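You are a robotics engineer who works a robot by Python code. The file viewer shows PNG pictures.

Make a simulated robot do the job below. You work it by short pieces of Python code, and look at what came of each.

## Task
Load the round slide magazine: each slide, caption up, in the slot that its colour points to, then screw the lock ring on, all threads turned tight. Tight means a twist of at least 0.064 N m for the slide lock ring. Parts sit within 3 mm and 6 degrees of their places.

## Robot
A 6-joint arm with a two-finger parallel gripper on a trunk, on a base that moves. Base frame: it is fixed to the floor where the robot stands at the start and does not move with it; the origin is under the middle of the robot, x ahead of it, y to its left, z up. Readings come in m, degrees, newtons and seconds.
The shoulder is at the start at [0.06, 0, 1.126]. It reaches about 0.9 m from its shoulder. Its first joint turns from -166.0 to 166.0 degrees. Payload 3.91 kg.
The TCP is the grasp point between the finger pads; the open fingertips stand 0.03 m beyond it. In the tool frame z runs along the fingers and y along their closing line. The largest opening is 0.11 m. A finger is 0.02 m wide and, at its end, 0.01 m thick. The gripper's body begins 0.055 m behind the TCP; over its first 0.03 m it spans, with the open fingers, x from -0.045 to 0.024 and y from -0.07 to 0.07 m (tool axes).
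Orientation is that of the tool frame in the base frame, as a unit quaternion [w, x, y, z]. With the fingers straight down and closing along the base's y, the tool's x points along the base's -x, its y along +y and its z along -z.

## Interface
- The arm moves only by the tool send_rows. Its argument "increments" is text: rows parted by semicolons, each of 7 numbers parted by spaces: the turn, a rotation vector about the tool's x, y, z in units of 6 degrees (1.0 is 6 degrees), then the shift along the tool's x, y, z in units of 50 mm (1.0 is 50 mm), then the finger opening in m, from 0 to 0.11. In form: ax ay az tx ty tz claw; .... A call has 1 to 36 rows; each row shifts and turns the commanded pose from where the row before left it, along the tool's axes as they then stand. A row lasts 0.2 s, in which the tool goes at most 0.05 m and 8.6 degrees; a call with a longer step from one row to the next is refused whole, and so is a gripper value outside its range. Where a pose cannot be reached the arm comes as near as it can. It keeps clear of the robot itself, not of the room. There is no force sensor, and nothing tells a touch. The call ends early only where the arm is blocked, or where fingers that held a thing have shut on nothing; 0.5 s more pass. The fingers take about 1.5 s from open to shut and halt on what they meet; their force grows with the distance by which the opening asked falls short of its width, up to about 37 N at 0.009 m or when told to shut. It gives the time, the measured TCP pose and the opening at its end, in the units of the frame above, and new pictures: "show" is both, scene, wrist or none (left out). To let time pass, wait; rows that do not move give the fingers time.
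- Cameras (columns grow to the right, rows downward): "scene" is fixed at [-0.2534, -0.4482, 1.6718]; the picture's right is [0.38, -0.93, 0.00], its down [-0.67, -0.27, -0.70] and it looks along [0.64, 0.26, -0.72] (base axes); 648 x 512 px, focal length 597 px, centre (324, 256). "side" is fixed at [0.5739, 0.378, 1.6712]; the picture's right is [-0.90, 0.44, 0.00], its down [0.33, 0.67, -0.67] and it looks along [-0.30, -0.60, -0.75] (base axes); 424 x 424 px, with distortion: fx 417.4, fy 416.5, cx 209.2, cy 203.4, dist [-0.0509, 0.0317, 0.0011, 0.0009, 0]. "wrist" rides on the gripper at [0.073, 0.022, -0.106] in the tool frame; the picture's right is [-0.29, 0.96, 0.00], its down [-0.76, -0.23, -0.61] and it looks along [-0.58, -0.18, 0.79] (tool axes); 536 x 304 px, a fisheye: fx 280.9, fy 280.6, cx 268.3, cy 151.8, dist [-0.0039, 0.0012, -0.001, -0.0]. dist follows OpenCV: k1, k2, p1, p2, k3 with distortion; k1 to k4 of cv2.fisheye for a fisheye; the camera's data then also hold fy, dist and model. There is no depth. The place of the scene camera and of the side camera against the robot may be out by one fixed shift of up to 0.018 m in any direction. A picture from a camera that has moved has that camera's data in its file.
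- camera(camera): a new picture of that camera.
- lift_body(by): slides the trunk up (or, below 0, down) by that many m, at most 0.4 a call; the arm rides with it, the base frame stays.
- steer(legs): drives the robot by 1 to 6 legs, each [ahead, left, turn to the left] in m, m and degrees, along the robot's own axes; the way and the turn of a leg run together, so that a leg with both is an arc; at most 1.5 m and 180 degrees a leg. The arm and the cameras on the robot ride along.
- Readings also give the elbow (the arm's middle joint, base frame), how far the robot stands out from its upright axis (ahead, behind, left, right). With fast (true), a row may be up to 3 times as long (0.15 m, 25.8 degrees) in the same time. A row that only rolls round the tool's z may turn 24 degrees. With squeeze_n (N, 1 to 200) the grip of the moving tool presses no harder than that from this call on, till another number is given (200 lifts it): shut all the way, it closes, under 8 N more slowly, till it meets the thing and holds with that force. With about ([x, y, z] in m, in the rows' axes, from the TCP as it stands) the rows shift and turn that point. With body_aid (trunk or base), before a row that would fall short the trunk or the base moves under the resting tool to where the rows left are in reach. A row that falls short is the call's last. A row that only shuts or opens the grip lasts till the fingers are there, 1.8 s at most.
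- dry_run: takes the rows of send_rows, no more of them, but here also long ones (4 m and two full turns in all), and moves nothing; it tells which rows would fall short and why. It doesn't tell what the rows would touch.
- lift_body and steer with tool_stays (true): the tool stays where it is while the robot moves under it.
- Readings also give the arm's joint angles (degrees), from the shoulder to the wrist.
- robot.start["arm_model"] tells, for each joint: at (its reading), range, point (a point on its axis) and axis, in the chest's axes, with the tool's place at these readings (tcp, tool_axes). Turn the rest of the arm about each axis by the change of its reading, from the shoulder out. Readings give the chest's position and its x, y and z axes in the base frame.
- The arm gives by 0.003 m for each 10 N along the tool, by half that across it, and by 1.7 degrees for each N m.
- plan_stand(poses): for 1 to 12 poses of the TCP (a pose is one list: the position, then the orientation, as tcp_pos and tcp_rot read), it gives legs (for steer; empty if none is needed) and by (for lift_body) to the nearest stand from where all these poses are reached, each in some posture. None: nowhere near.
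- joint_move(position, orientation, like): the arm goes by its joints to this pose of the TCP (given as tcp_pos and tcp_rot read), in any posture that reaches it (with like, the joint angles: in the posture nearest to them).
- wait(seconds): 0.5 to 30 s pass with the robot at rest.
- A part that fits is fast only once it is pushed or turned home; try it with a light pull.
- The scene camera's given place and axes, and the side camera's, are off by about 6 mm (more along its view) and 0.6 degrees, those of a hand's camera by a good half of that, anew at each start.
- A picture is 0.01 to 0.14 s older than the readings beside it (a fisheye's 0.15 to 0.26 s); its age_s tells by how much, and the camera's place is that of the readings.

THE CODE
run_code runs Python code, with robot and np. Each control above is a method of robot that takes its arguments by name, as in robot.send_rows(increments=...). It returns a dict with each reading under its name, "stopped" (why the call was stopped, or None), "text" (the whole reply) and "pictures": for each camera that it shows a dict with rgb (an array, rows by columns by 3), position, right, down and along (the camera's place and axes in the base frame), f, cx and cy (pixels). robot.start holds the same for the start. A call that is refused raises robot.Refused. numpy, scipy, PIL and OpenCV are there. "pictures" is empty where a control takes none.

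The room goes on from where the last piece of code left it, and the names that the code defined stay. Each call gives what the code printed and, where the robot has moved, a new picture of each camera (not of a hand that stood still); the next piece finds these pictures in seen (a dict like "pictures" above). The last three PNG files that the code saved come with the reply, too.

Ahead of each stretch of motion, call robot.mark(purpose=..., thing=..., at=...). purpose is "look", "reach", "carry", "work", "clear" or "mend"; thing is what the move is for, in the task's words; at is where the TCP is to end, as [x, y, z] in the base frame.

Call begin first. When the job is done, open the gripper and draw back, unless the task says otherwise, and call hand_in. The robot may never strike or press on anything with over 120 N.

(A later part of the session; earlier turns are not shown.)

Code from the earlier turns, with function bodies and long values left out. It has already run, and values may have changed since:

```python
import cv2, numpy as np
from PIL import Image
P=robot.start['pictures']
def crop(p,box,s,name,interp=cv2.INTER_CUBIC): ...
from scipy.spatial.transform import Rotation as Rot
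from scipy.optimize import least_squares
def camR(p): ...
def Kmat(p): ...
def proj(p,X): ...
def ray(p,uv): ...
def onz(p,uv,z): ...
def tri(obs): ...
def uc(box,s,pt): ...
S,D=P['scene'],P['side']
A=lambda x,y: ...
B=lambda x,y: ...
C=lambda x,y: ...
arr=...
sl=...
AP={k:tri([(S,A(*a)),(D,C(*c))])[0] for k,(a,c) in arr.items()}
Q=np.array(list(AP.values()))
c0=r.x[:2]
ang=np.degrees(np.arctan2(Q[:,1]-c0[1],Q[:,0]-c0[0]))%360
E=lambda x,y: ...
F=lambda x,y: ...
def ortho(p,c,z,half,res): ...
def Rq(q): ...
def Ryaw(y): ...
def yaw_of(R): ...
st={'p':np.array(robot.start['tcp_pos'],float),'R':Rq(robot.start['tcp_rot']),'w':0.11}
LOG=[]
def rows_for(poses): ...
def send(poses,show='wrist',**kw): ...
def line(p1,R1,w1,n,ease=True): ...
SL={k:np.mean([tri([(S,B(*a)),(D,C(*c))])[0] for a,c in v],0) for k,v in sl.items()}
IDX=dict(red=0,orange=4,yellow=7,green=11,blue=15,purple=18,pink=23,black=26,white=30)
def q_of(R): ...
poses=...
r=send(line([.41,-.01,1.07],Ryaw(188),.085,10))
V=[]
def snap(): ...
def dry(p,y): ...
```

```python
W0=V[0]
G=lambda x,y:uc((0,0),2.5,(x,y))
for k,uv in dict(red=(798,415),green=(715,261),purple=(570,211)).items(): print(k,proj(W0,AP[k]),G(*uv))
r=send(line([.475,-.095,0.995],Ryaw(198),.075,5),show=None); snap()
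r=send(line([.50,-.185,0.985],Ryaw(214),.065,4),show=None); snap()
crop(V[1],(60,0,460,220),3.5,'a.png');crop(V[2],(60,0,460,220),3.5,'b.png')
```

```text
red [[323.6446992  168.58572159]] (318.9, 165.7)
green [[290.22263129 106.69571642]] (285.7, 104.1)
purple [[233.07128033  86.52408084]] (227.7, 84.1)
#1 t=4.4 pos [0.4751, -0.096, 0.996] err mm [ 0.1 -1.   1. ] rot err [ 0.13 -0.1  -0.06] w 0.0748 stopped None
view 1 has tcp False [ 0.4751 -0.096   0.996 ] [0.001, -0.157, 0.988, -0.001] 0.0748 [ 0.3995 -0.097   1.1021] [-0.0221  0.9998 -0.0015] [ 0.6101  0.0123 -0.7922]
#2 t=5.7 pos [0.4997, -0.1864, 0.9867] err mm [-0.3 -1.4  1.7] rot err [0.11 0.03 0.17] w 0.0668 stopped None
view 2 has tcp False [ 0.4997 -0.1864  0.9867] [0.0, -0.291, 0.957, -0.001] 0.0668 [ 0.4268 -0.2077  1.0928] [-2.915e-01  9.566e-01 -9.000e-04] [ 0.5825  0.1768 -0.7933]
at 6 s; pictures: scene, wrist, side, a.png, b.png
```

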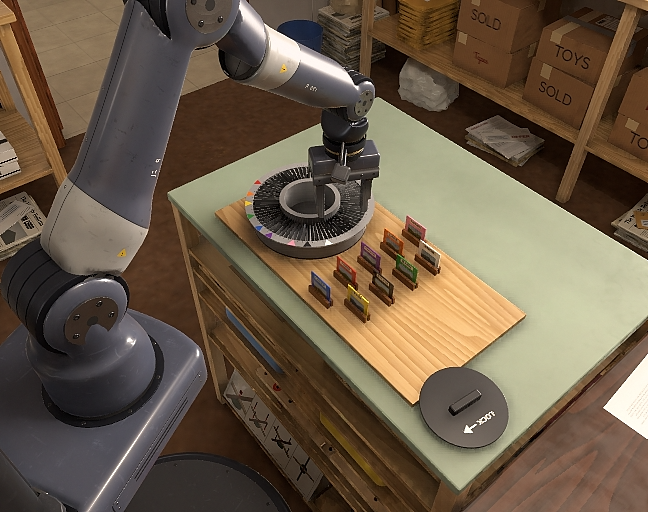

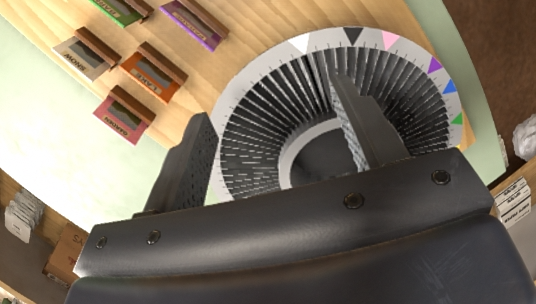

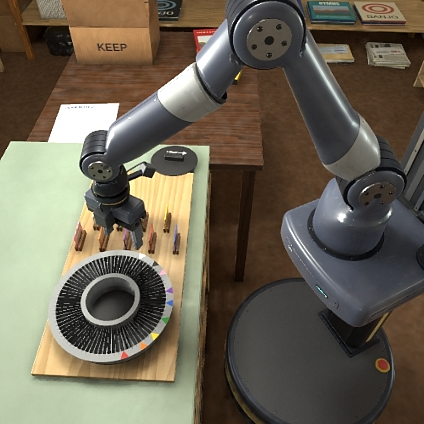

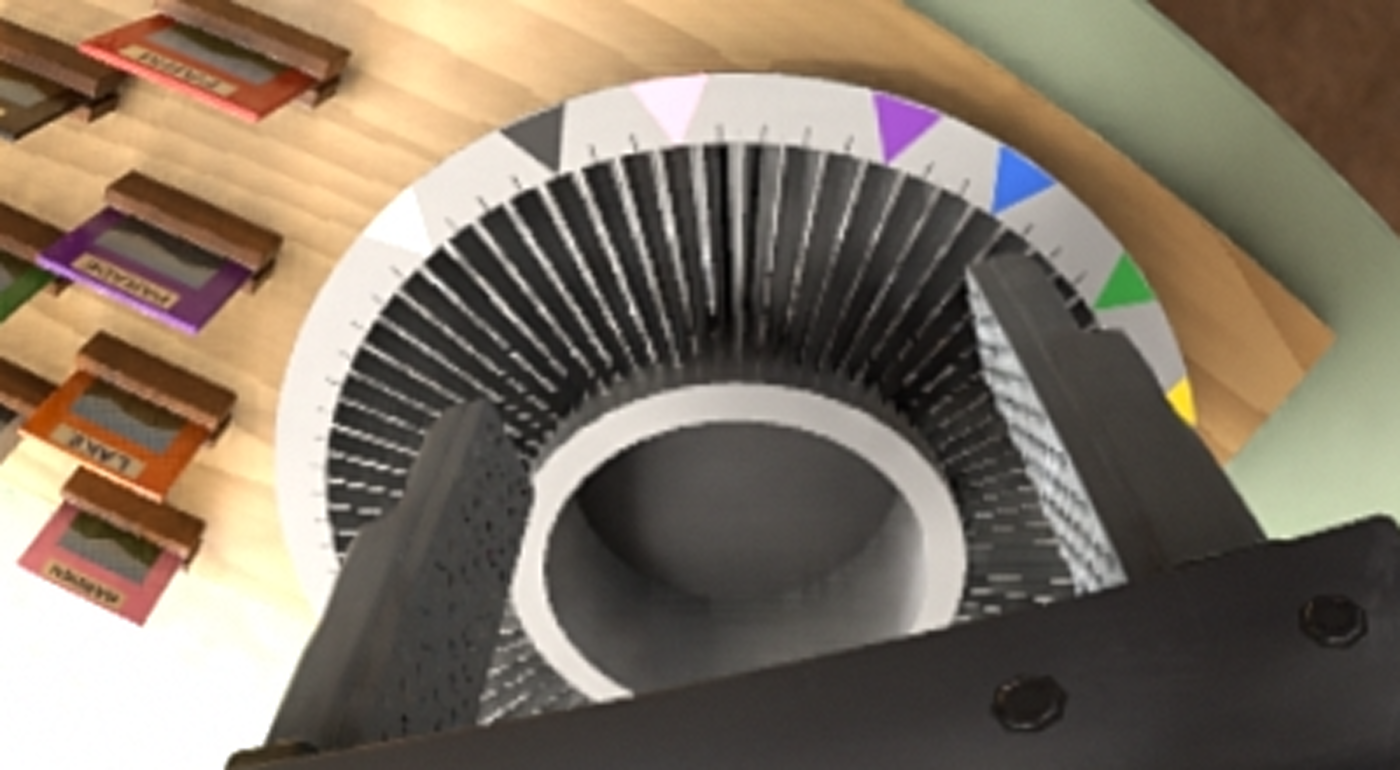

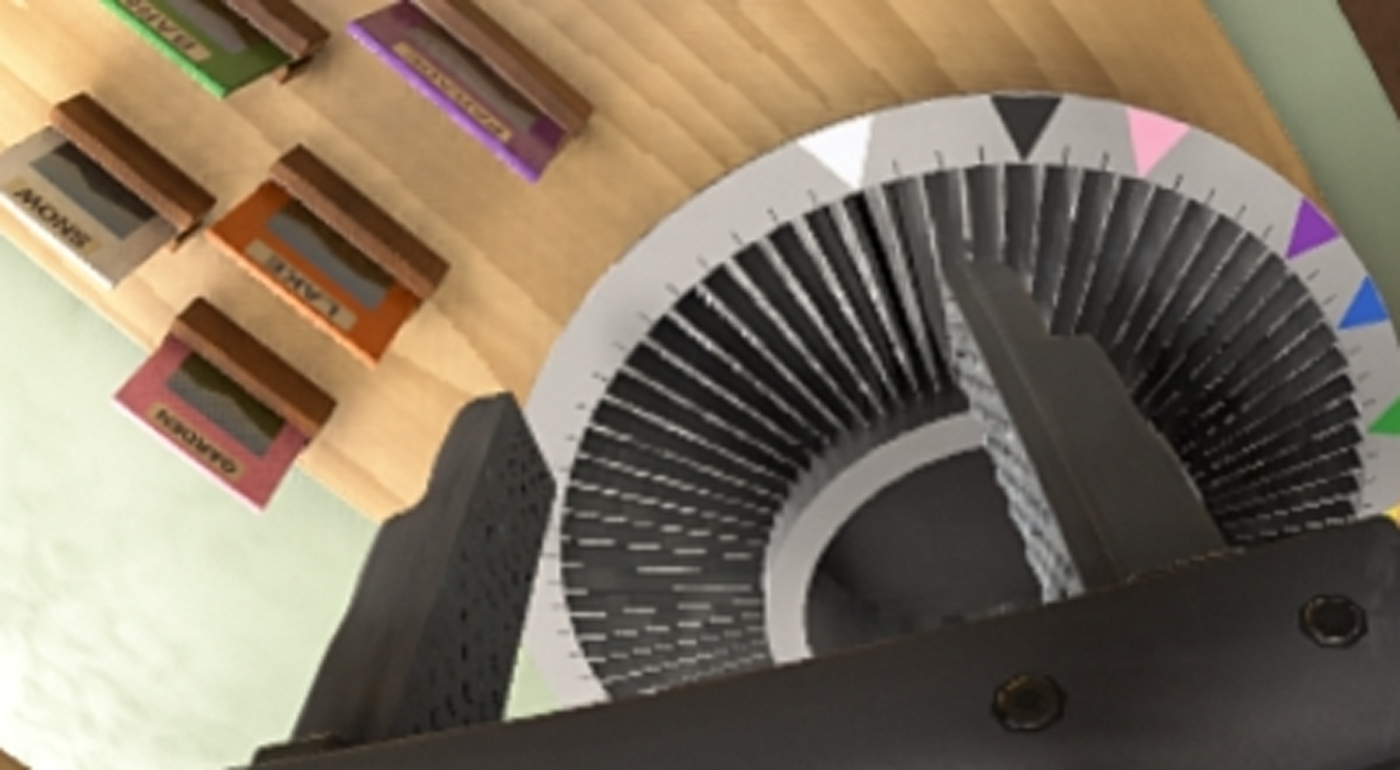

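```python
H=lambda x,y:uc((60,0),3.5,(x,y))
Wst=P['wrist']
R0=Rq(robot.start['tcp_rot'])
# nominal hand-eye
tc=np.mean([Rq(v['q']).T@(v['position']-v['tcp']) for v in V]+[R0.T@(Wst['position']-robot.start['tcp_pos'])],0)
Rc=Rot.from_matrix([Rq(v['q']).T@camR(v).T for v in V]+[R0.T@camR(Wst).T]).mean().as_matrix()
print(tc,Rc)
def orth(M):
    u,s,vt=np.linalg.svd(M); return u@vt
def toolR(v): return orth(camR(v).T)@Rc.T
def adj(p,d,tool=False,e=None):
    q=dict(p); Rw=orth(camR(p).T); pos=p['position'].copy()
    if tool:
        Rt=Rw@Rc.T; pos=pos+Rt@d[:3]; Rw=Rt@Rot.from_rotvec(d[3:]).as_matrix()@Rc
        if e is not None:
            tcp=p['position']-Rt@tc; Re=Rot.from_rotvec(e[3:]).as_matrix(); pos=tcp+e[:3]+Re@(pos-tcp); Rw=Re@Rw
    else:
        pos=pos+d[:3]; Rw=Rot.from_rotvec(d[3:]).as_matrix()@Rw
    q['position']=pos; q['right'],q['down'],q['along']=Rw.T; return q
OBS=[] # (view key, point name, uv)
for k,(a,c) in arr.items(): OBS+=[('S',('ac',k),A(*a)),('D',('ac',k),C(*c))]
for k,v in sl.items():
    for j,(a,c) in enumerate(v): OBS+=[('S',('s',k,j),B(*a)),('D',('s',k,j),C(*c))]
for k,uv in dict(red=(798,415),orange=(791,358),yellow=(766,314),green=(713,262),blue=(637,223),purple=(570,211),black=(416,250)).items(): OBS.append((0,('ac',k),G(*uv)))
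for k,uv in dict(white=(430,255),black=(558,171),pink=(678,143),purple=(887,164),blue=(994,213),green=(1094,308)).items(): OBS.append((1,('at',k),H(*uv)))
for k,uv in dict(white=(857,190),black=(1024,160),pink=(1142,176),purple=(1285,259),blue=(1336,329)).items(): OBS.append((2,('at',k),H(*uv)))
for (k,j),uv in {('blue',0):(305,151),('blue',1):(213,131),('red',0):(298,259),('red',1):(211,237),('purple',0):(294,352),('purple',1):(217,326),('orange',0):(295,429),('pink',0):(298,491),('pink',1):(234,470),('yellow',0):(189,180),('yellow',1):(119,160),('black',0):(192,279),('black',1):(124,260),('green',0):(199,363),('green',1):(135,341),('white',0):(209,432),('white',1):(150,410)}.items(): OBS.append((0,('s',k,j),G(*uv)))
for (k,j),uv in {('red',0):(257,119),('red',1):(82,47),('purple',0):(196,331),('purple',1):(38,258),('orange',0):(162,499),('orange',1):(22,429),('pink',0):(142,624),('pink',1):(20,562)}.items(): OBS.append((1,('s',k,j),H(*uv)))
for (k,j),uv in {('purple',0):(537,179),('purple',1):(350,27),('orange',0):(374,363),('orange',1):(208,232),('pink',0):(261,509),('pink',1):(115,401),('green',0):(223,94),('white',0):(111,287)}.items(): OBS.append((2,('s',k,j),H(*uv)))
GRID=dict(blue=(0,0),red=(1,0),purple=(2,0),orange=(3,0),pink=(4,0),yellow=(.5,1),black=(1.5,1),green=(2.5,1),white=(3.5,1))
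def er(a): a=np.radians(a); return np.array([np.cos(a),np.sin(a),0.])
def ptm(n,m):
    if n[0] in('ac','at'): return np.array([m[0],m[1],m[2]])+er(m[3]+4.5*IDX[n[1]])*(m[4] if n[0]=='ac' else m[5])
    i,j=GRID[n[1]]
    return np.array(m[6:9])+er(m[9]-90)*i*m[10]-er(m[9])*j*m[11]+er(m[9])*m[12]*(.5-n[2])
m0=np.array([.568,-.087,.903,83.9,.1225,.113,.379,-.188,.909,61.7,.058,.063,.05])
def ba(x):
    m=x[:13]; he=x[13:19]; ds=x[19:25]; dd=x[25:31]; es=x[31:].reshape(-1,6)
    cams={'S':adj(S,ds),'D':adj(D,dd)}
    for i in range(len(es)): cams[i]=adj(V[i],he,True,es[i])
    res=[(proj(cams[v],ptm(n,m))[0]-uv)/.4 for v,n,uv in OBS]
    return np.r_[np.ravel(res),he[:3]/.002,he[3:]/.004,ds[:3]/.012,ds[3:]/.008,dd[:3]/.012,dd[3:]/.008,es[:,:3].ravel()/.0003,es[:,3:].ravel()/.0015]
rr=least_squares(ba,np.r_[m0,np.zeros(18+18)],loss='soft_l1',x_scale='jac')
np.set_printoptions(suppress=True,precision=4,linewidth=160)
sd=np.sqrt(np.diag(np.linalg.inv(rr.jac.T@rr.jac)))
print(rr.x[:13],'\n',sd[:13],'\n',rr.x[13:].reshape(-1,6),'\n',sd[13:19],np.sqrt(np.mean(rr.fun[:2*len(OBS)]**2))*.4)
```

```text
[ 0.07253215  0.02260142 -0.10606206] [[-2.89403543e-01 -7.59714458e-01 -5.82305359e-01]
 [ 9.57206955e-01 -2.29273881e-01 -1.76602190e-01]
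 [ 6.59827940e-04 -6.08496039e-01  7.93556636e-01]]
[ 0.5684 -0.095   0.898  83.9851  0.1225  0.114   0.3804 -0.1962  0.9034 61.4054  0.0581  0.064   0.0496] 
 [0.0015 0.0015 0.0023 0.2215 0.0005 0.0005 0.0019 0.002  0.0023 0.2149 0.0003 0.0004 0.0003] 
 [[-0.0002 -0.0017 -0.0003  0.0034 -0.0025  0.0032]
 [-0.0028 -0.0079 -0.007  -0.0033 -0.0055  0.0008]
 [-0.0043 -0.0055 -0.0051 -0.0015 -0.0034  0.0028]
 [-0.      0.0001  0.     -0.0004  0.      0.0008]
 [-0.0001 -0.0004  0.0001 -0.0014  0.     -0.0004]
 [ 0.0001  0.0001 -0.0001  0.0024  0.     -0.0007]] 
 [0.0017 0.0019 0.002  0.0023 0.0028 0.0035] 0.3736823816424737
at 6 s; pictures: none, as the robot has not moved
```

```python
M=rr.x[:13].copy(); HE=rr.x[13:19].copy()
for v in V: print(toolR(v).T@(v['position']-v['tcp']))
def sync(v=None):
    v=v or V[-1]; st['p']=v['tcp'].copy(); st['R']=toolR(v)
def stop(k): return (ptm(('s',k,0),M)+ptm(('s',k,1),M))/2
sync(); T=stop('white'); print(T)
r=send(line([T[0],T[1],0.957],Ryaw(241.4),.028,6),show=None); snap(); print(toolR(V[-1]).T@(V[-1]['position']-V[-1]['tcp']))
crop(V[-1],(130,0,410,200),5,'a.png')
```

```text
[ 0.0724  0.023  -0.1058]
[ 0.072   0.0224 -0.1063]
[ 0.0724  0.0228 -0.1061]
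[ 0.5284 -0.3497  0.9034]
#3 t=7.3 pos [0.5287, -0.3493, 0.9554] err mm [ 0.34  0.4  -1.6 ] rot err [-0.22  0.14 -0.19] w 0.0279 stopped None
view 3 has tcp False [ 0.5287 -0.3493  0.9554] [-0.002, -0.512, 0.859, 0.001] 0.0279 [ 0.4765 -0.403   1.0619] [-0.7047  0.7095  0.0026] [ 0.427  0.427 -0.797]
[ 0.0725  0.0209 -0.1061]
at 7 s; pictures: scene, wrist, side, a.png
```

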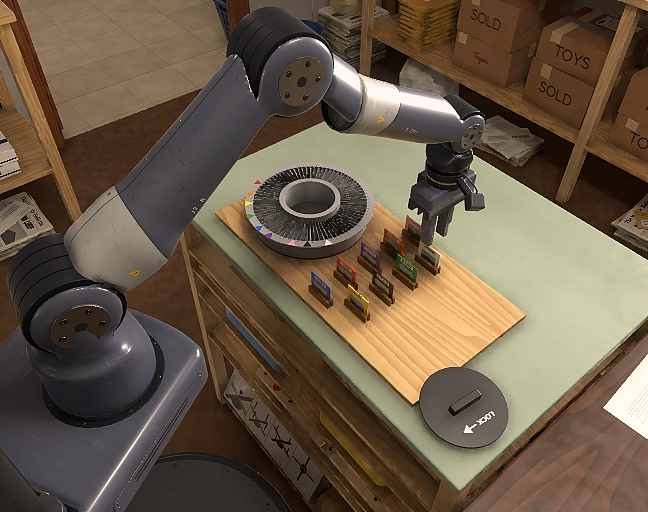

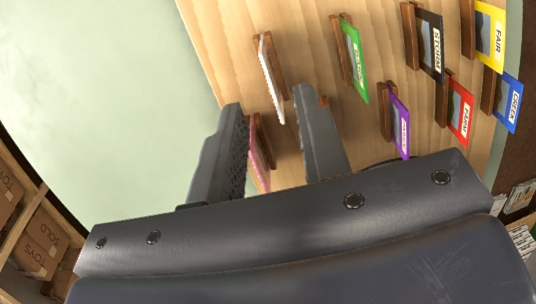

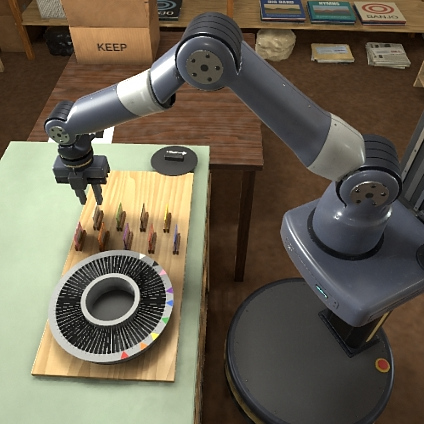

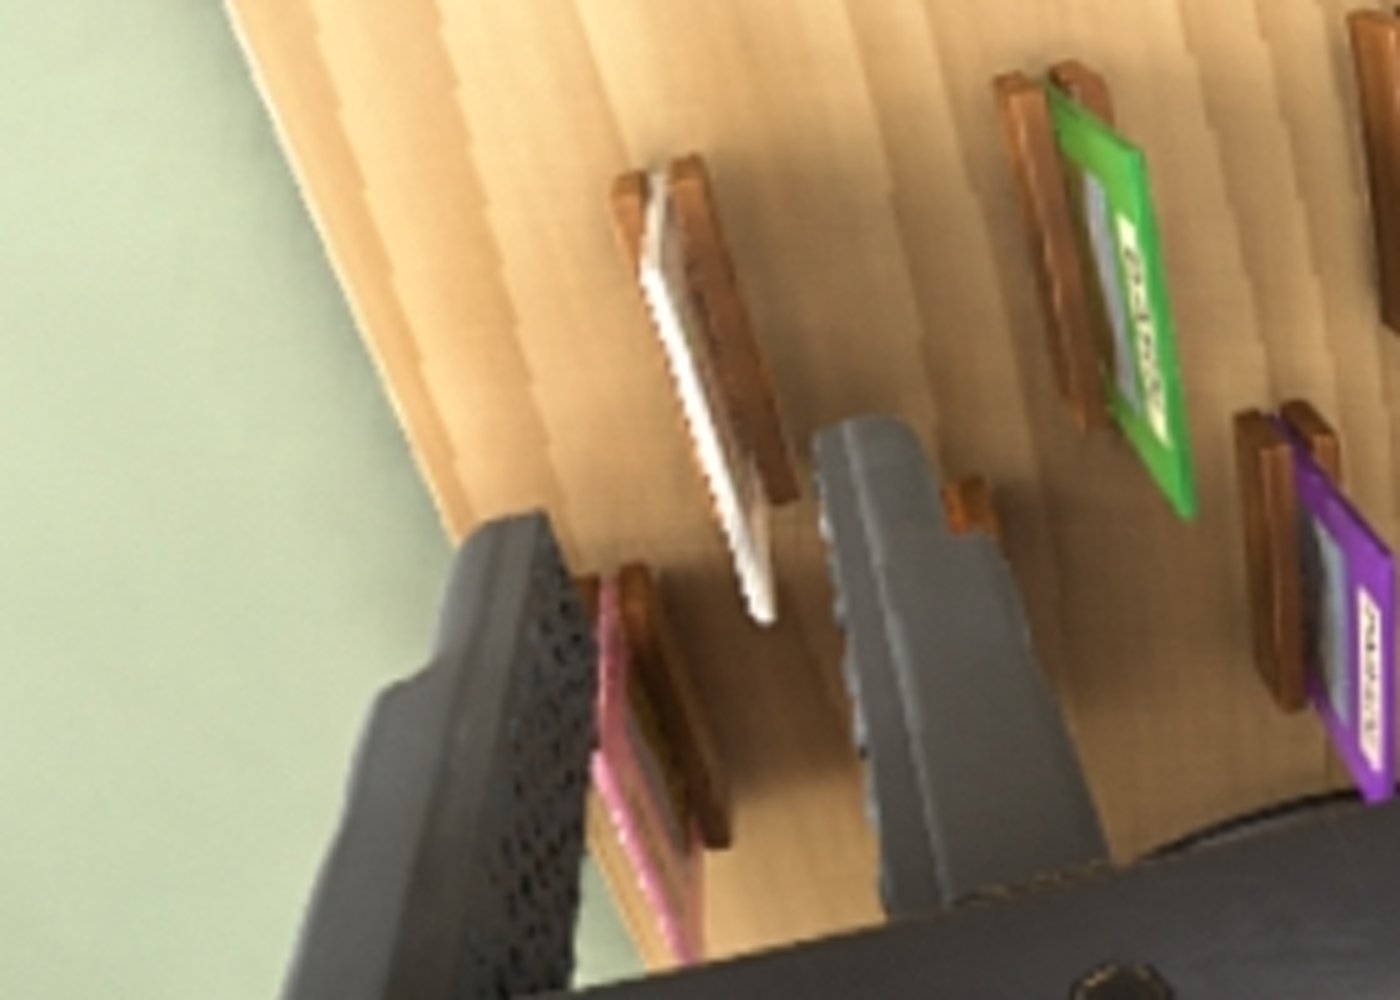

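```python
crop(V[3],(320,0,536,170),6,'a.png')
crop(V[3],(205,70,335,160),11,'b.png')
def tile(items,s):
    return np.hstack([cv2.resize(np.ascontiguousarray(p['rgb'][y:y+h,x:x+w]),None,fx=s,fy=s,interpolation=cv2.INTER_CUBIC) for p,x,y,w,h in items])
Image.fromarray(np.vstack([tile([(Wst,150,112,44,50),(V[0],168,108,44,50),(V[1],176,106,44,50),(V[2],182,104,44,50)],8),tile([(Wst,358,58,44,50),(V[0],338,62,44,50),(V[1],328,64,44,50),(V[2],320,66,44,50)],8)])).save('c.png')
for r in LOG: print(r['joint angles'],r['chest position'],r['robot x, y, heading'])
```

```text
[1.6, 17.8, 0.0, 104.9, -0.2, 57.2, -9.2] [0.0006, 0.0003, 1.1267] [0.0011, 0.0022, 0.0]
[13.0, 35.3, 0.0, 94.5, -0.1, 49.9, -31.0] [0.0017, 0.0003, 1.1274] [0.0011, 0.0022, 0.0]
[22.9, 42.2, 0.0, 84.0, 0.0, 53.7, -56.7] [0.0018, -0.0, 1.1274] [0.0011, 0.0022, 0.0]
[36.6, 59.2, 0.0, 57.3, -0.3, 63.7, -98.1] [0.0011, -0.0002, 1.1262] [0.0011, 0.0022, 0.0]
at 7 s; pictures: a.png, b.png, c.png
```

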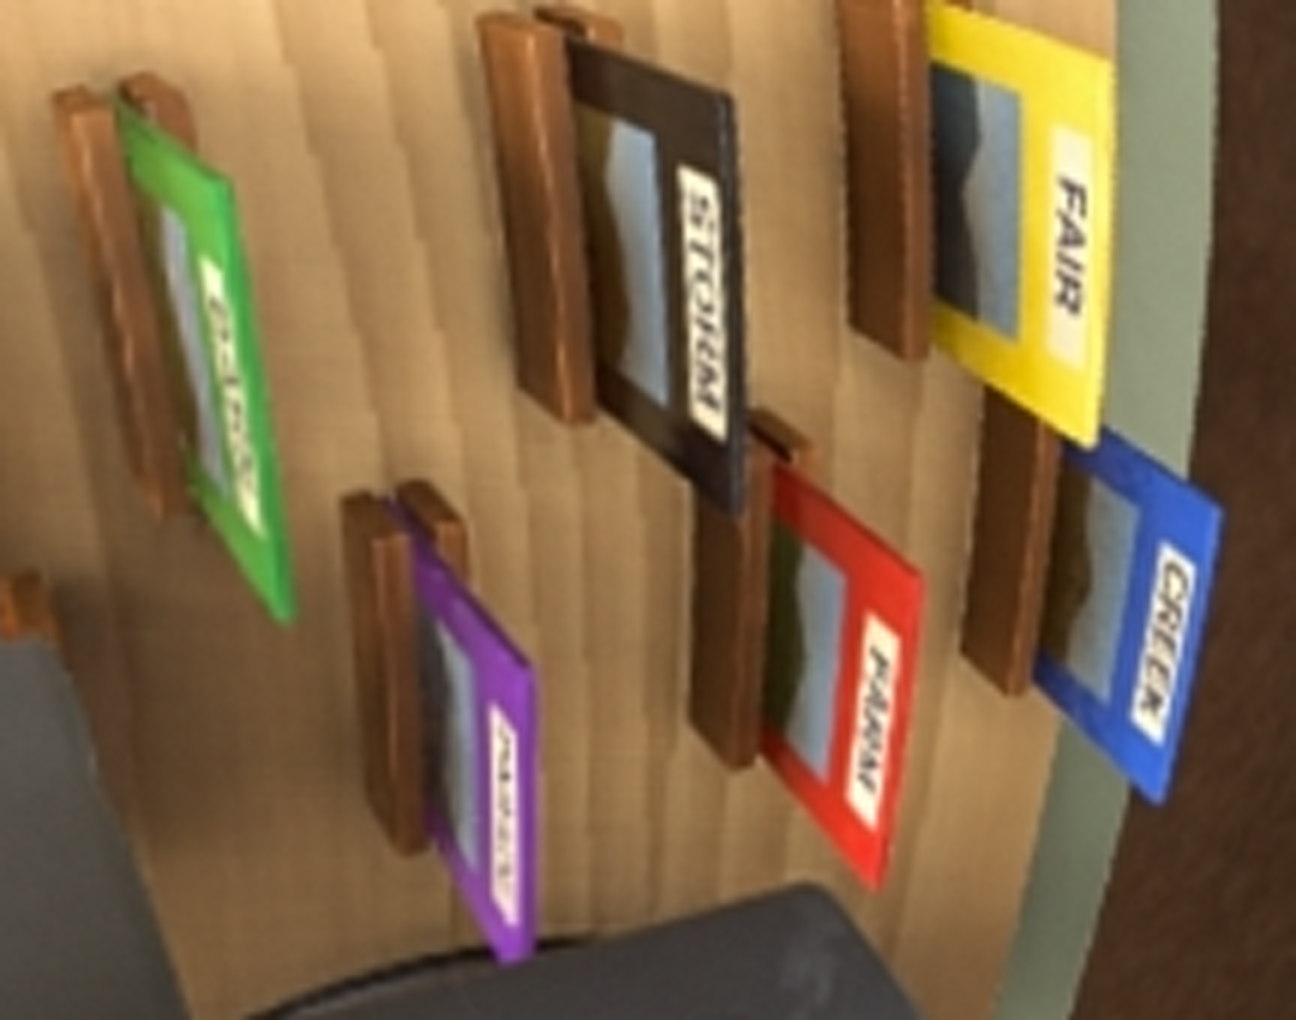

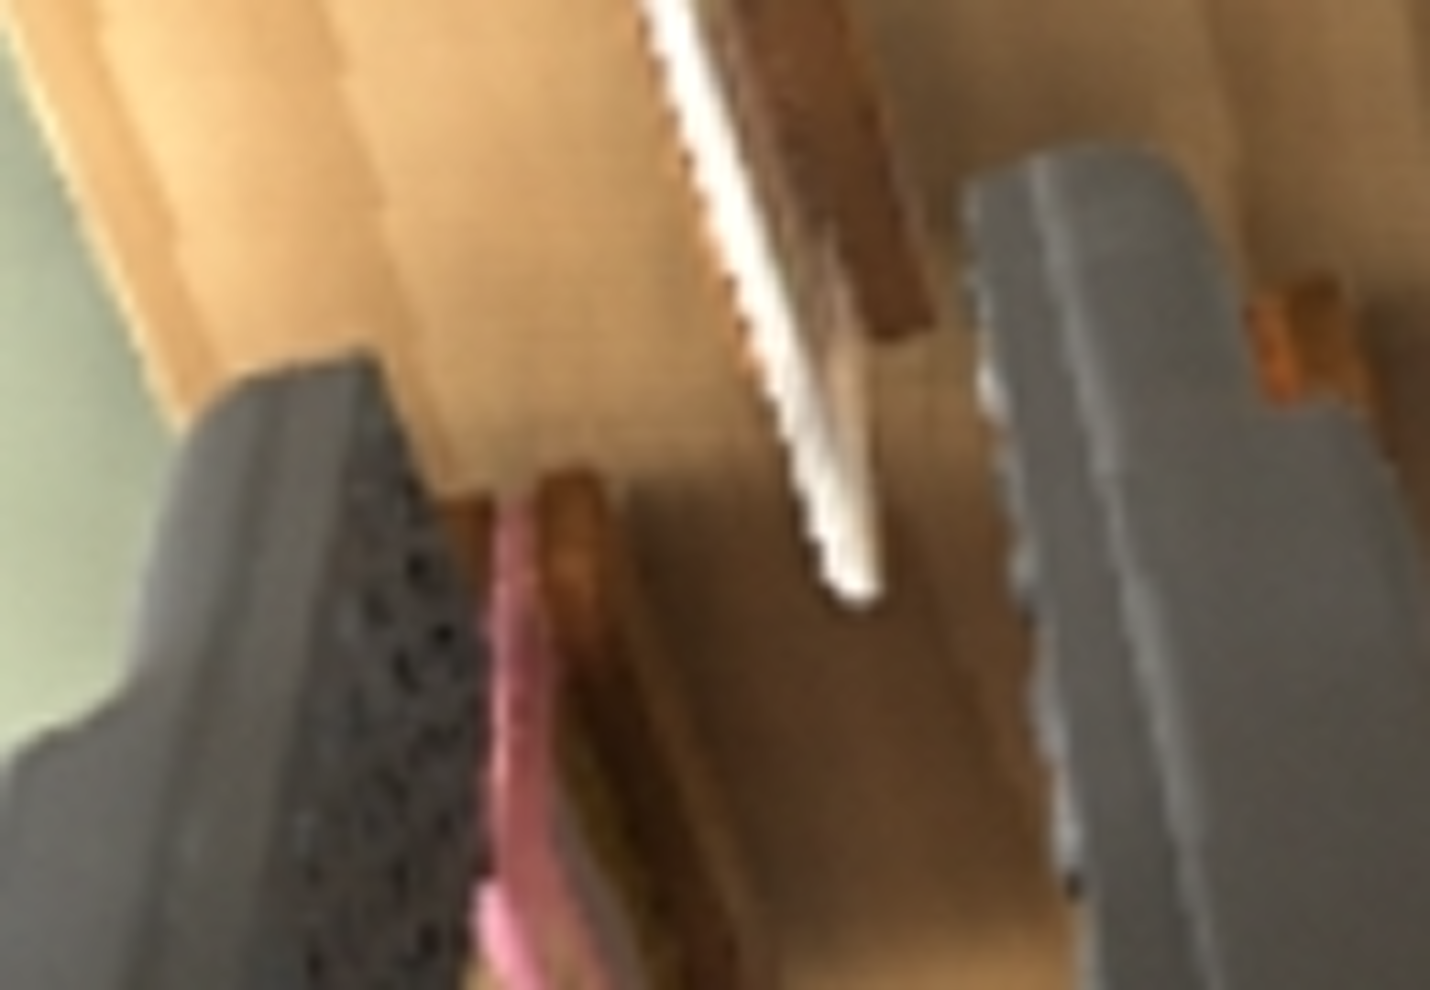

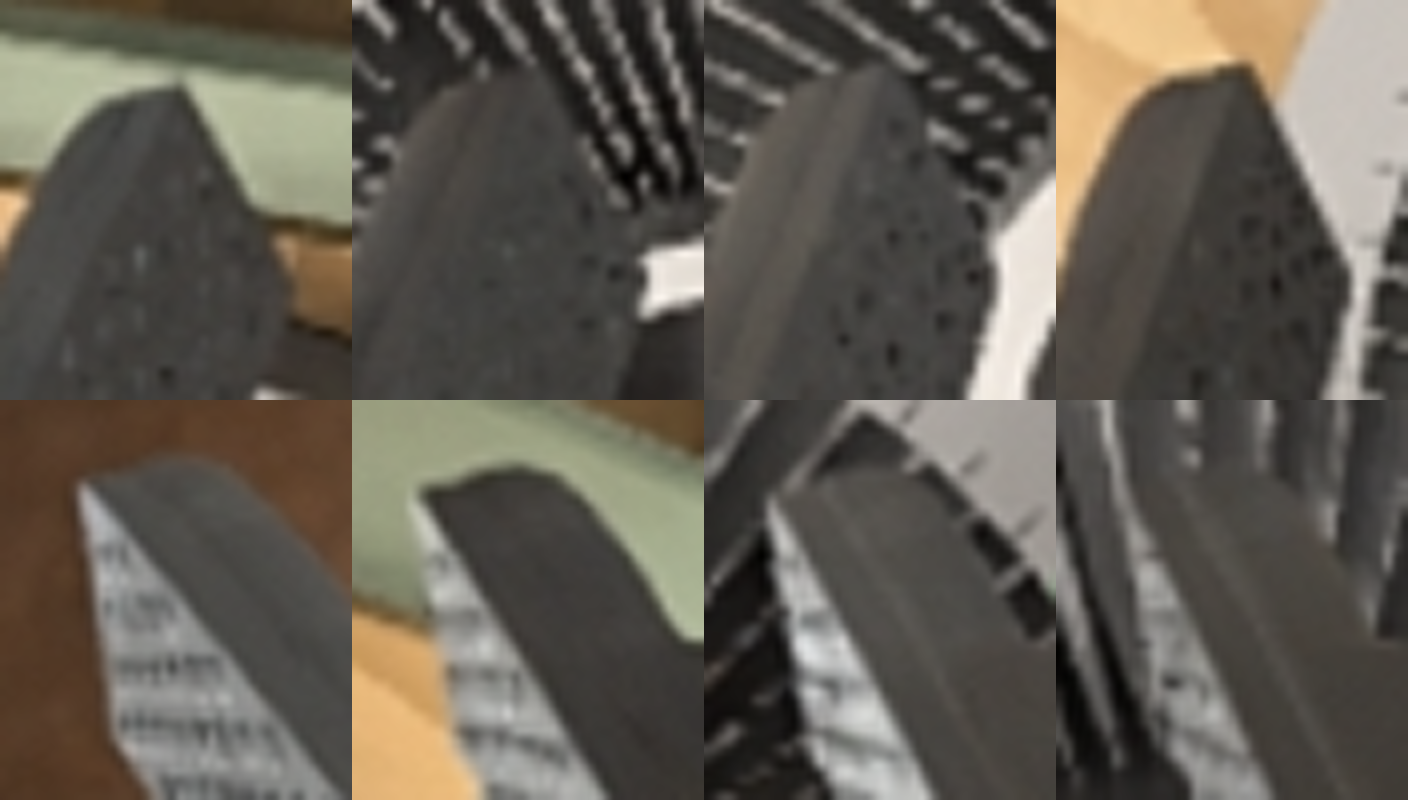

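```python
I=lambda x,y:uc((320,0),6,(x,y)); J=lambda x,y:uc((130,0),5,(x,y))
for (k,j),uv in {('green',1):(226,180),('green',0):(287,622),('black',1):(729,95),('black',0):(739,516),('yellow',1):(1109,59),('yellow',0):(1092,444),('purple',1):(528,668),('red',1):(920,572),('red',0):(876,889),('blue',1):(1220,511),('blue',0):(1160,803)}.items(): OBS.append((3,('s',k,j),I(*uv)))
for (k,j),uv in {('white',1):(650,268),('white',0):(765,623),('pink',1):(602,758)}.items(): OBS.append((3,('s',k,j),J(*uv)))
FO=[(.1098,1,-1,uc((150,112),8,(181,82))),(.1098,-1,-1,uc((150,112),8,(294,297))),(.1098,1,1,uc((358,58),8,(78,83))),(.1098,-1,1,uc((358,58),8,(113,338))),
(.085,1,1,uc((338,62),8,(59,95))),(.085,1,-1,uc((168,108),8,(183,62))),(.085,-1,-1,uc((168,108),8,(293,272))),
(.0748,1,1,uc((328,64),8,(64,98))),(.0748,1,-1,uc((176,106),8,(187,63))),(.0748,-1,-1,uc((176,106),8,(294,273))),
(.0668,1,-1,uc((182,104),8,(192,62))),(.0668,-1,-1,uc((182,104),8,(297,275))),(.0279,1,-1,uc((205,70),11,(376,349))),(.0279,1,1,uc((205,70),11,(965,184)))]
tc=np.array([.0728,.0221,-.1061])
def toolcam(he):
    q=dict(V[0]); q['position']=tc+he[:3]; q['right'],q['down'],q['along']=(Rot.from_rotvec(he[3:]).as_matrix()@Rc).T; return q
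def wcam(v,he,e=np.zeros(6)):
    Rt=Rot.from_rotvec(e[3:]).as_matrix()@toolR(v); q=dict(v); q['position']=v['tcp']+e[:3]+Rt@(tc+he[:3])
    q['right'],q['down'],q['along']=(Rt@Rot.from_rotvec(he[3:]).as_matrix()@Rc).T; q['Rt']=Rt; q['pt']=v['tcp']+e[:3]; return q
def ba(x):
    m=x[:13]; he=x[13:19]; ds=x[19:25]; dd=x[25:31]; fx=x[31:34]; es=x[34:].reshape(-1,6)
    cams={'S':adj(S,ds),'D':adj(D,dd)}
    for i in range(len(es)): cams[i]=wcam(V[i],he,es[i])
    res=[(proj(cams[v],ptm(n,m))[0]-uv)/.4 for v,n,uv in OBS]
    T=toolcam(he); res+=[(proj(T,[sx*fx[0],sy*(w/2+fx[1]),fx[2]])[0]-uv)/.4 for w,sx,sy,uv in FO]
    return np.r_[np.ravel(res),he[:3]/.002,he[3:]/.004,ds[:3]/.012,ds[3:]/.008,dd[:3]/.012,dd[3:]/.008,(fx-[.01,0,.03])/.0007,es[:,:3].ravel()/.0005,es[:,3:].ravel()/.002]
rr=least_squares(ba,np.r_[M,np.zeros(18),.01,0,.03,np.zeros(24)],loss='soft_l1',x_scale='jac')
sd=np.sqrt(np.diag(np.linalg.inv(rr.jac.T@rr.jac)))
print(rr.x[:13],'\n',sd[:13],'\n',rr.x[13:31].reshape(-1,6),'\n',sd[13:19],rr.x[31:34],'\n',rr.x[34:].reshape(-1,6),np.sqrt(np.mean(rr.fun[:2*len(OBS)]**2))*.4)
print(rr.fun[2*len(OBS):2*len(OBS)+2*len(FO)]*.4)
M=rr.x[:13].copy(); HE=rr.x[13:19].copy(); ES=rr.x[34:].reshape(-1,6).copy(); DS=rr.x[19:25].copy(); DD=rr.x[25:31].copy()
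for v,e in zip(V,ES):
    c=wcam(v,HE,e); print((c['pt']-v['cmd'][0])*1e3,np.degrees(Rot.from_matrix(c['Rt']@v['cmd'][1].T).as_rotvec()), np.degrees(Rot.from_matrix(toolR(v)@Rq(v['q']).T).as_rotvec()))
Image.fromarray(np.hstack([ortho(wcam(V[i],HE,ES[i]),M[:2]+[-.07,-.02],M[2],.07,.0002) for i in (1,2)])).save('a.png')
```

```text
[ 0.5687 -0.0947  0.8959 83.9143  0.122   0.1135  0.3815 -0.1953  0.9013 61.3759  0.0577  0.0639  0.0496] 
 [0.0007 0.0005 0.0012 0.1452 0.0004 0.0004 0.0006 0.0005 0.0012 0.1291 0.0002 0.0002 0.0002] 
 [[-0.0029 -0.0011  0.0027  0.0017  0.0002  0.0049]
 [ 0.0016 -0.0074 -0.0133 -0.0013 -0.0052  0.0009]
 [-0.0021 -0.0069 -0.0115 -0.0024 -0.0017  0.0012]] 
 [0.0006 0.0004 0.0012 0.0018 0.0022 0.0018] [0.0095 0.0008 0.0297] 
 [[-0.0001  0.0003  0.     -0.0013  0.0001  0.001 ]
 [-0.     -0.0008  0.0005 -0.0022 -0.0002 -0.0004]
 [-0.0004  0.0001 -0.      0.0019  0.0006 -0.0011]
 [ 0.0007  0.0001 -0.0005  0.0001  0.0002 -0.0011]] 0.40245640837021013
[ 0.2236 -0.1627  0.3005 -1.7641  0.2213  0.3053 -0.0414 -0.3166  0.0928 -0.0881  0.4885  0.3719  0.3841  0.3865  0.0448 -0.2425 -0.0272 -0.2653 -0.039
  0.153  -0.2447 -0.1305 -0.2501  0.2263 -0.5768  0.0689 -0.5011  0.2576]
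[-0.368  -0.3183  0.4478] [-0.3072 -0.0905 -0.2007] [-0.0094  0.0361  0.0618]
[ 0.0539 -1.841   1.5144] [-0.1683 -0.1372  0.0618] [0.0519 0.0051 0.0276]
[-0.6577 -1.3352  1.6731] [ 0.1015  0.0121 -0.2895] [ 0.1006  0.0114 -0.0532]
[ 1.0292  0.5462 -2.0885] [-0.0926  0.3802  0.1615] [-0.0823  0.1118  0.0336]
at 7 s; pictures: a.png
```

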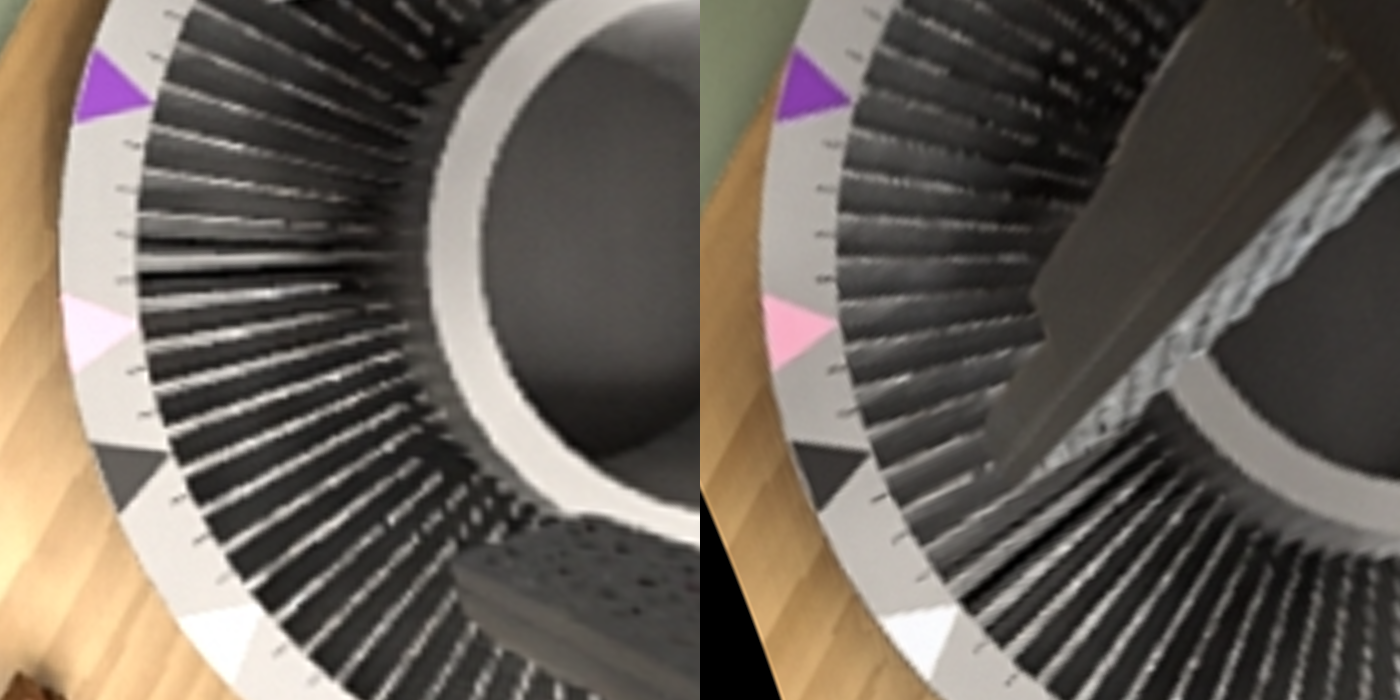

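```python
from scipy.ndimage import map_coordinates, gaussian_filter1d
def samp(im,uv):
    return np.stack([map_coordinates(im[...,c].astype(float),[uv[...,1],uv[...,0]],order=1,mode='nearest') for c in range(3)],-1)
def gmask(v,slide=None):
    m=np.zeros((304,536),np.uint8); T=toolcam(HE); w=v['w']
    cv2.fillPoly(m,[np.array([[60,304],[72,270],[90,220],[270,186],[455,143],[500,200],[536,280],[536,304]],np.int32)],1)
    for s in(-1,1):
        for (z0,z1,t,xx) in [(.031,.0,.013,.0105),(.008,-.055,.018,.012)]:
            pts=[[x,s*(w/2+y),z] for x in(-xx,xx) for y in(0,t) for z in(z0,z1)]
            cv2.fillConvexPoly(m,cv2.convexHull(proj(T,pts).round().astype(np.int32)),1)
    if slide is not None:
        pts=[[x,y,z] for x in(-.027+slide,.027+slide) for y in(-.002,.002) for z in(.02,.076)]
        cv2.fillConvexPoly(m,cv2.convexHull(proj(T,pts).round().astype(np.int32)),1)
    return cv2.dilate(m,np.ones((7,7),np.uint8))
# g: cx,cy,z,th0,r_in,r_out,zhub,rh_in,rh_out,r_tip,halfw(at r=.127)
FE=[('rin',a) for a in np.arange(0,360,4.5)]+[('rout',a) for a in np.arange(0,360,3.)]+[('hin',a) for a in np.arange(0,360,5.)]+[('hout',a) for a in np.arange(0,360,5.)]+[('ar',4.5*i,s,t) for i in IDX.values() for s in(-1,1) for t in(.3,.42,.54,.66,.78)]
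FT=np.array([f[0] for f in FE]); FA=np.array([f[1] for f in FE]); FS=np.array([f[2] if len(f)>2 else 0 for f in FE]); FU=np.array([f[3] if len(f)>2 else 0 for f in FE])
def mpts(g,eps=0.):
    isar=FT=='ar'; a=np.radians(g[3]+FA)+np.where(isar,0,eps); u=FU+eps
    r=np.select([FT=='rin',FT=='rout',FT=='hin',FT=='hout'],[g[4],g[5],g[7],g[8]],g[9]+(.127-g[9])*u); t=np.where(isar,FS*g[10]*u,0)
    z=np.where((FT=='hin')|(FT=='hout'),g[2]+g[6],g[2])
    return np.c_[g[0]+r*np.cos(a)-t*np.sin(a),g[1]+r*np.sin(a)+t*np.cos(a),z]
def edges(c,g,mask=None,L=2.0,thr=18):
    uv=proj(c,mpts(g)); t=proj(c,mpts(g,1e-3))-uv; t/=np.linalg.norm(t,axis=1,keepdims=True); n=np.c_[-t[:,1],t[:,0]]
    h,w=c['rgb'].shape[:2]; ok=(uv[:,0]>4)&(uv[:,0]<w-5)&(uv[:,1]>3)&(uv[:,1]<h-5)
    if mask is not None: ok&=mask[np.clip(uv[:,1].round().astype(int),0,h-1),np.clip(uv[:,0].round().astype(int),0,w-1)]==0
    s=np.arange(-L-1.5,L+1.51,.1)
    pr=np.mean([samp(c['rgb'],uv[:,None]+n[:,None]*s[None,:,None]+t[:,None]*k) for k in(-.8,0,.8)],0)
    gr=np.linalg.norm(gaussian_filter1d(pr,5,axis=1,order=1),axis=2)*10; gr[:,np.abs(s)>L]=0
    j=gr.argmax(1); ok&=(np.abs(s[j])<L-.15)&(gr.max(1)>thr)
    return np.where(ok)[0],(uv+n*s[j][:,None])[ok],n[ok]
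Gm=np.array([M[0],M[1],M[2],M[3],.1122,.1277,.009,.05,.06,.1125,.008])
MV={0:None,1:None,2:None}
def full(x,ED):
    g=x[:11]; y=x[11:].copy(); y=np.r_[g[:4],y]; he=y[13:19]; es=y[34:].reshape(-1,6); X=mpts(g); res=[ba(y)]
    for k,(i,uv,n) in ED.items():
        c=adj(S,y[19:25]) if k=='S' else adj(D,y[25:31]) if k=='D' else wcam(V[k],he,es[k])
        res.append(np.sum((proj(c,X[i])-uv)*n,1)/.35)
    return np.concatenate(res)
FX=rr.x[31:34].copy()
def solve(Ls=(3,2,1.5)):
    global Gm,M,HE,ES,DS,DD,FX,ED,rs
    ES=np.vstack([ES,np.zeros((len(V)-len(ES),6))])
    for L in Ls:
        ED={k:edges(wcam(V[k],HE,ES[k]),Gm,gmask(V[k],s),L) for k,s in MV.items()}; ED['S']=edges(adj(S,DS),Gm,None,min(L,1.5)); ED['D']=edges(adj(D,DD),Gm,None,min(L,1.5))
        rs=least_squares(full,np.r_[Gm,M[4:],HE,DS,DD,FX,ES.ravel()],args=(ED,),loss='soft_l1',x_scale='jac',max_nfev=25)
        x=rs.x; Gm=x[:11].copy(); y=np.r_[Gm[:4],x[11:]]; M=y[:13]; HE=y[13:19]; DS=y[19:25]; DD=y[25:31]; FX=y[31:34]; ES=y[34:].reshape(-1,6)
    sd=np.sqrt(np.diag(np.linalg.inv(rs.jac.T@rs.jac)))
    ne=sum(len(e[0]) for e in ED.values())
    print('G',Gm,'\nsd',sd[:11],'\nM',M[4:],'\nHE',HE,sd[20:26],FX,'\nES',ES[-6:],'edge mad px',np.median(np.abs(rs.fun[-ne:]))*.35,{k:len(e[0]) for k,e in ED.items()})
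solve()
def overlay(c,box,s,pts,name,lines=()):
    x0,y0,x1,y1=box; im=cv2.resize(np.ascontiguousarray(c['rgb'][y0:y1,x0:x1]),None,fx=s,fy=s,interpolation=cv2.INTER_CUBIC)
    f=lambda X:(((proj(c,X)-[x0,y0]+.5)*s-.5)*8).round().astype(int)
    if len(pts):
        for u in f(pts): cv2.circle(im,tuple(map(int,u)),10,(255,0,0),-1,cv2.LINE_AA,3)
    for a,b,col in lines:
        u=f(np.linspace(a,b,12)); cv2.polylines(im,[u.astype(np.int32)],False,col,1,cv2.LINE_AA,3)
    if name: Image.fromarray(im).save(name)
    return im
_=overlay(wcam(V[1],HE,ES[1]),(130,10,410,210),5,mpts(Gm),'a.png')
```

```text
G [ 0.5677 -0.0948  0.8968 83.8646  0.1122  0.1275  0.0101  0.0499  0.0599  0.1122  0.0081] 
sd [0.0006 0.0004 0.0012 0.1053 0.0002 0.0003 0.0001 0.0001 0.0001 0.0003 0.0002] 
M [ 0.1221  0.1129  0.3811 -0.1951  0.901  61.4193  0.0578  0.0641  0.0498] 
HE [-0.003  -0.0013  0.0026  0.0008  0.0017  0.0045] [0.0005 0.0003 0.0011 0.0014 0.0017 0.0017] [0.0095 0.0008 0.0297] 
ES [[-0.      0.0002 -0.0004 -0.0008  0.0006  0.0003]
 [ 0.     -0.0007  0.0005 -0.0017  0.0008 -0.0003]
 [-0.0006  0.0005  0.0004  0.0018 -0.0003 -0.0006]
 [ 0.0007 -0.0001 -0.0005  0.0003 -0.     -0.0008]] edge mad px 0.10135158572982121 {0: 233, 1: 188, 2: 162, 'S': 375, 'D': 415}
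at 7 s; pictures: a.png
```

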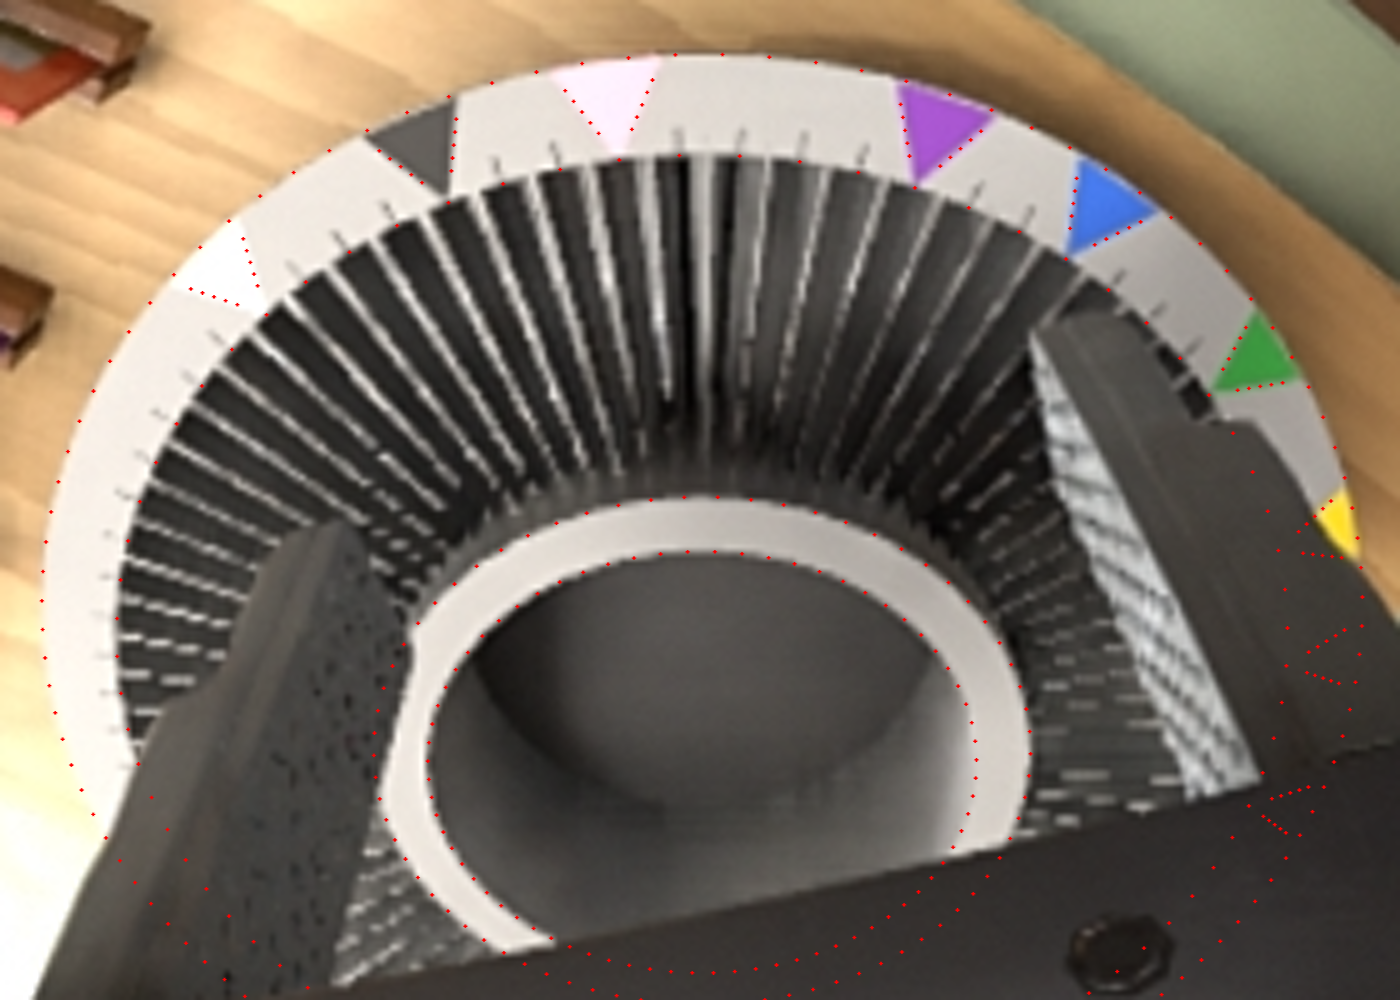

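```python
from scipy.optimize import brentq
def z_at_r(c,uv,r,lo=.83,hi=.90):
    return brentq(lambda z:np.hypot(*(onz(c,uv,z)[0,:2]-Gm[:2]))-r,lo,hi)
c1=wcam(V[1],HE,ES[1]); Sa=adj(S,DS); Da=adj(D,DD); c3=wcam(V[3],HE,ES[3])
for uv in [(600,792),(660,806),(550,762)]: print('floor',z_at_r(c1,uc((130,10),5,uv),.05))
print(z_at_r(Sa,A(560,393),.05),z_at_r(Da,C(480,630),.05))
print('mag bottom',[z_at_r(Sa,A(560,800),r) for r in (.116,.12,.1275)])
print('board',tri([(Sa,(215.5,212)),(Da,(173,379.5)),(c1,H(1333,335))]),tri([(Sa,(412.5,403.5)),(Da,(193.5,172.5))]))
print('table',tri([(Sa,(459,488)),(Da,(209,145.5))]))
def onplane(c,uv,p0,n):
    d=ray(c,uv)[0]; return c['position']+d*np.dot(p0-c['position'],n)/np.dot(d,n)
for k in GRID: print(k,stop(k))
L=[]
for k in GRID:
    a,b=ptm(('s',k,0),M),ptm(('s',k,1),M); dz=np.array([0,0,.05]); L+=[(a,b,(0,255,255)),(b,b-dz,(0,255,255))]
_=overlay(c3,(240,0,536,170),5,[],'a.png',L)
crop(V[1],(250,30,295,115),14,'b.png')
```

```text
floor 0.8567119054949256
floor 0.8560572551195447
floor 0.8555378705328429
0.8546272319403544 0.8533031496086486
mag bottom [0.8524355175196393, 0.8565658936652456, 0.8643102383708785]
board (array([0.5121, 0.0925, 0.8498]), [array([-0.61,  0.14]), array([-0.01, -0.24]), array([-0.69,  0.67])]) (array([ 0.2388, -0.405 ,  0.8495]), [array([-0.45,  0.26]), array([-0.25, -0.13])])
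table (array([ 0.1424, -0.5019,  0.8374]), [array([-0.38,  0.22]), array([-0.18, -0.09])])
blue [ 0.3811 -0.1951  0.901 ]
red [ 0.4319 -0.2228  0.901 ]
purple [ 0.4827 -0.2505  0.901 ]
orange [ 0.5335 -0.2782  0.901 ]
pink [ 0.5843 -0.3058  0.901 ]
yellow [ 0.3758 -0.2653  0.901 ]
black [ 0.4266 -0.293   0.901 ]
green [ 0.4774 -0.3206  0.901 ]
white [ 0.5282 -0.3483  0.901 ]
at 7 s; pictures: a.png, b.png
```

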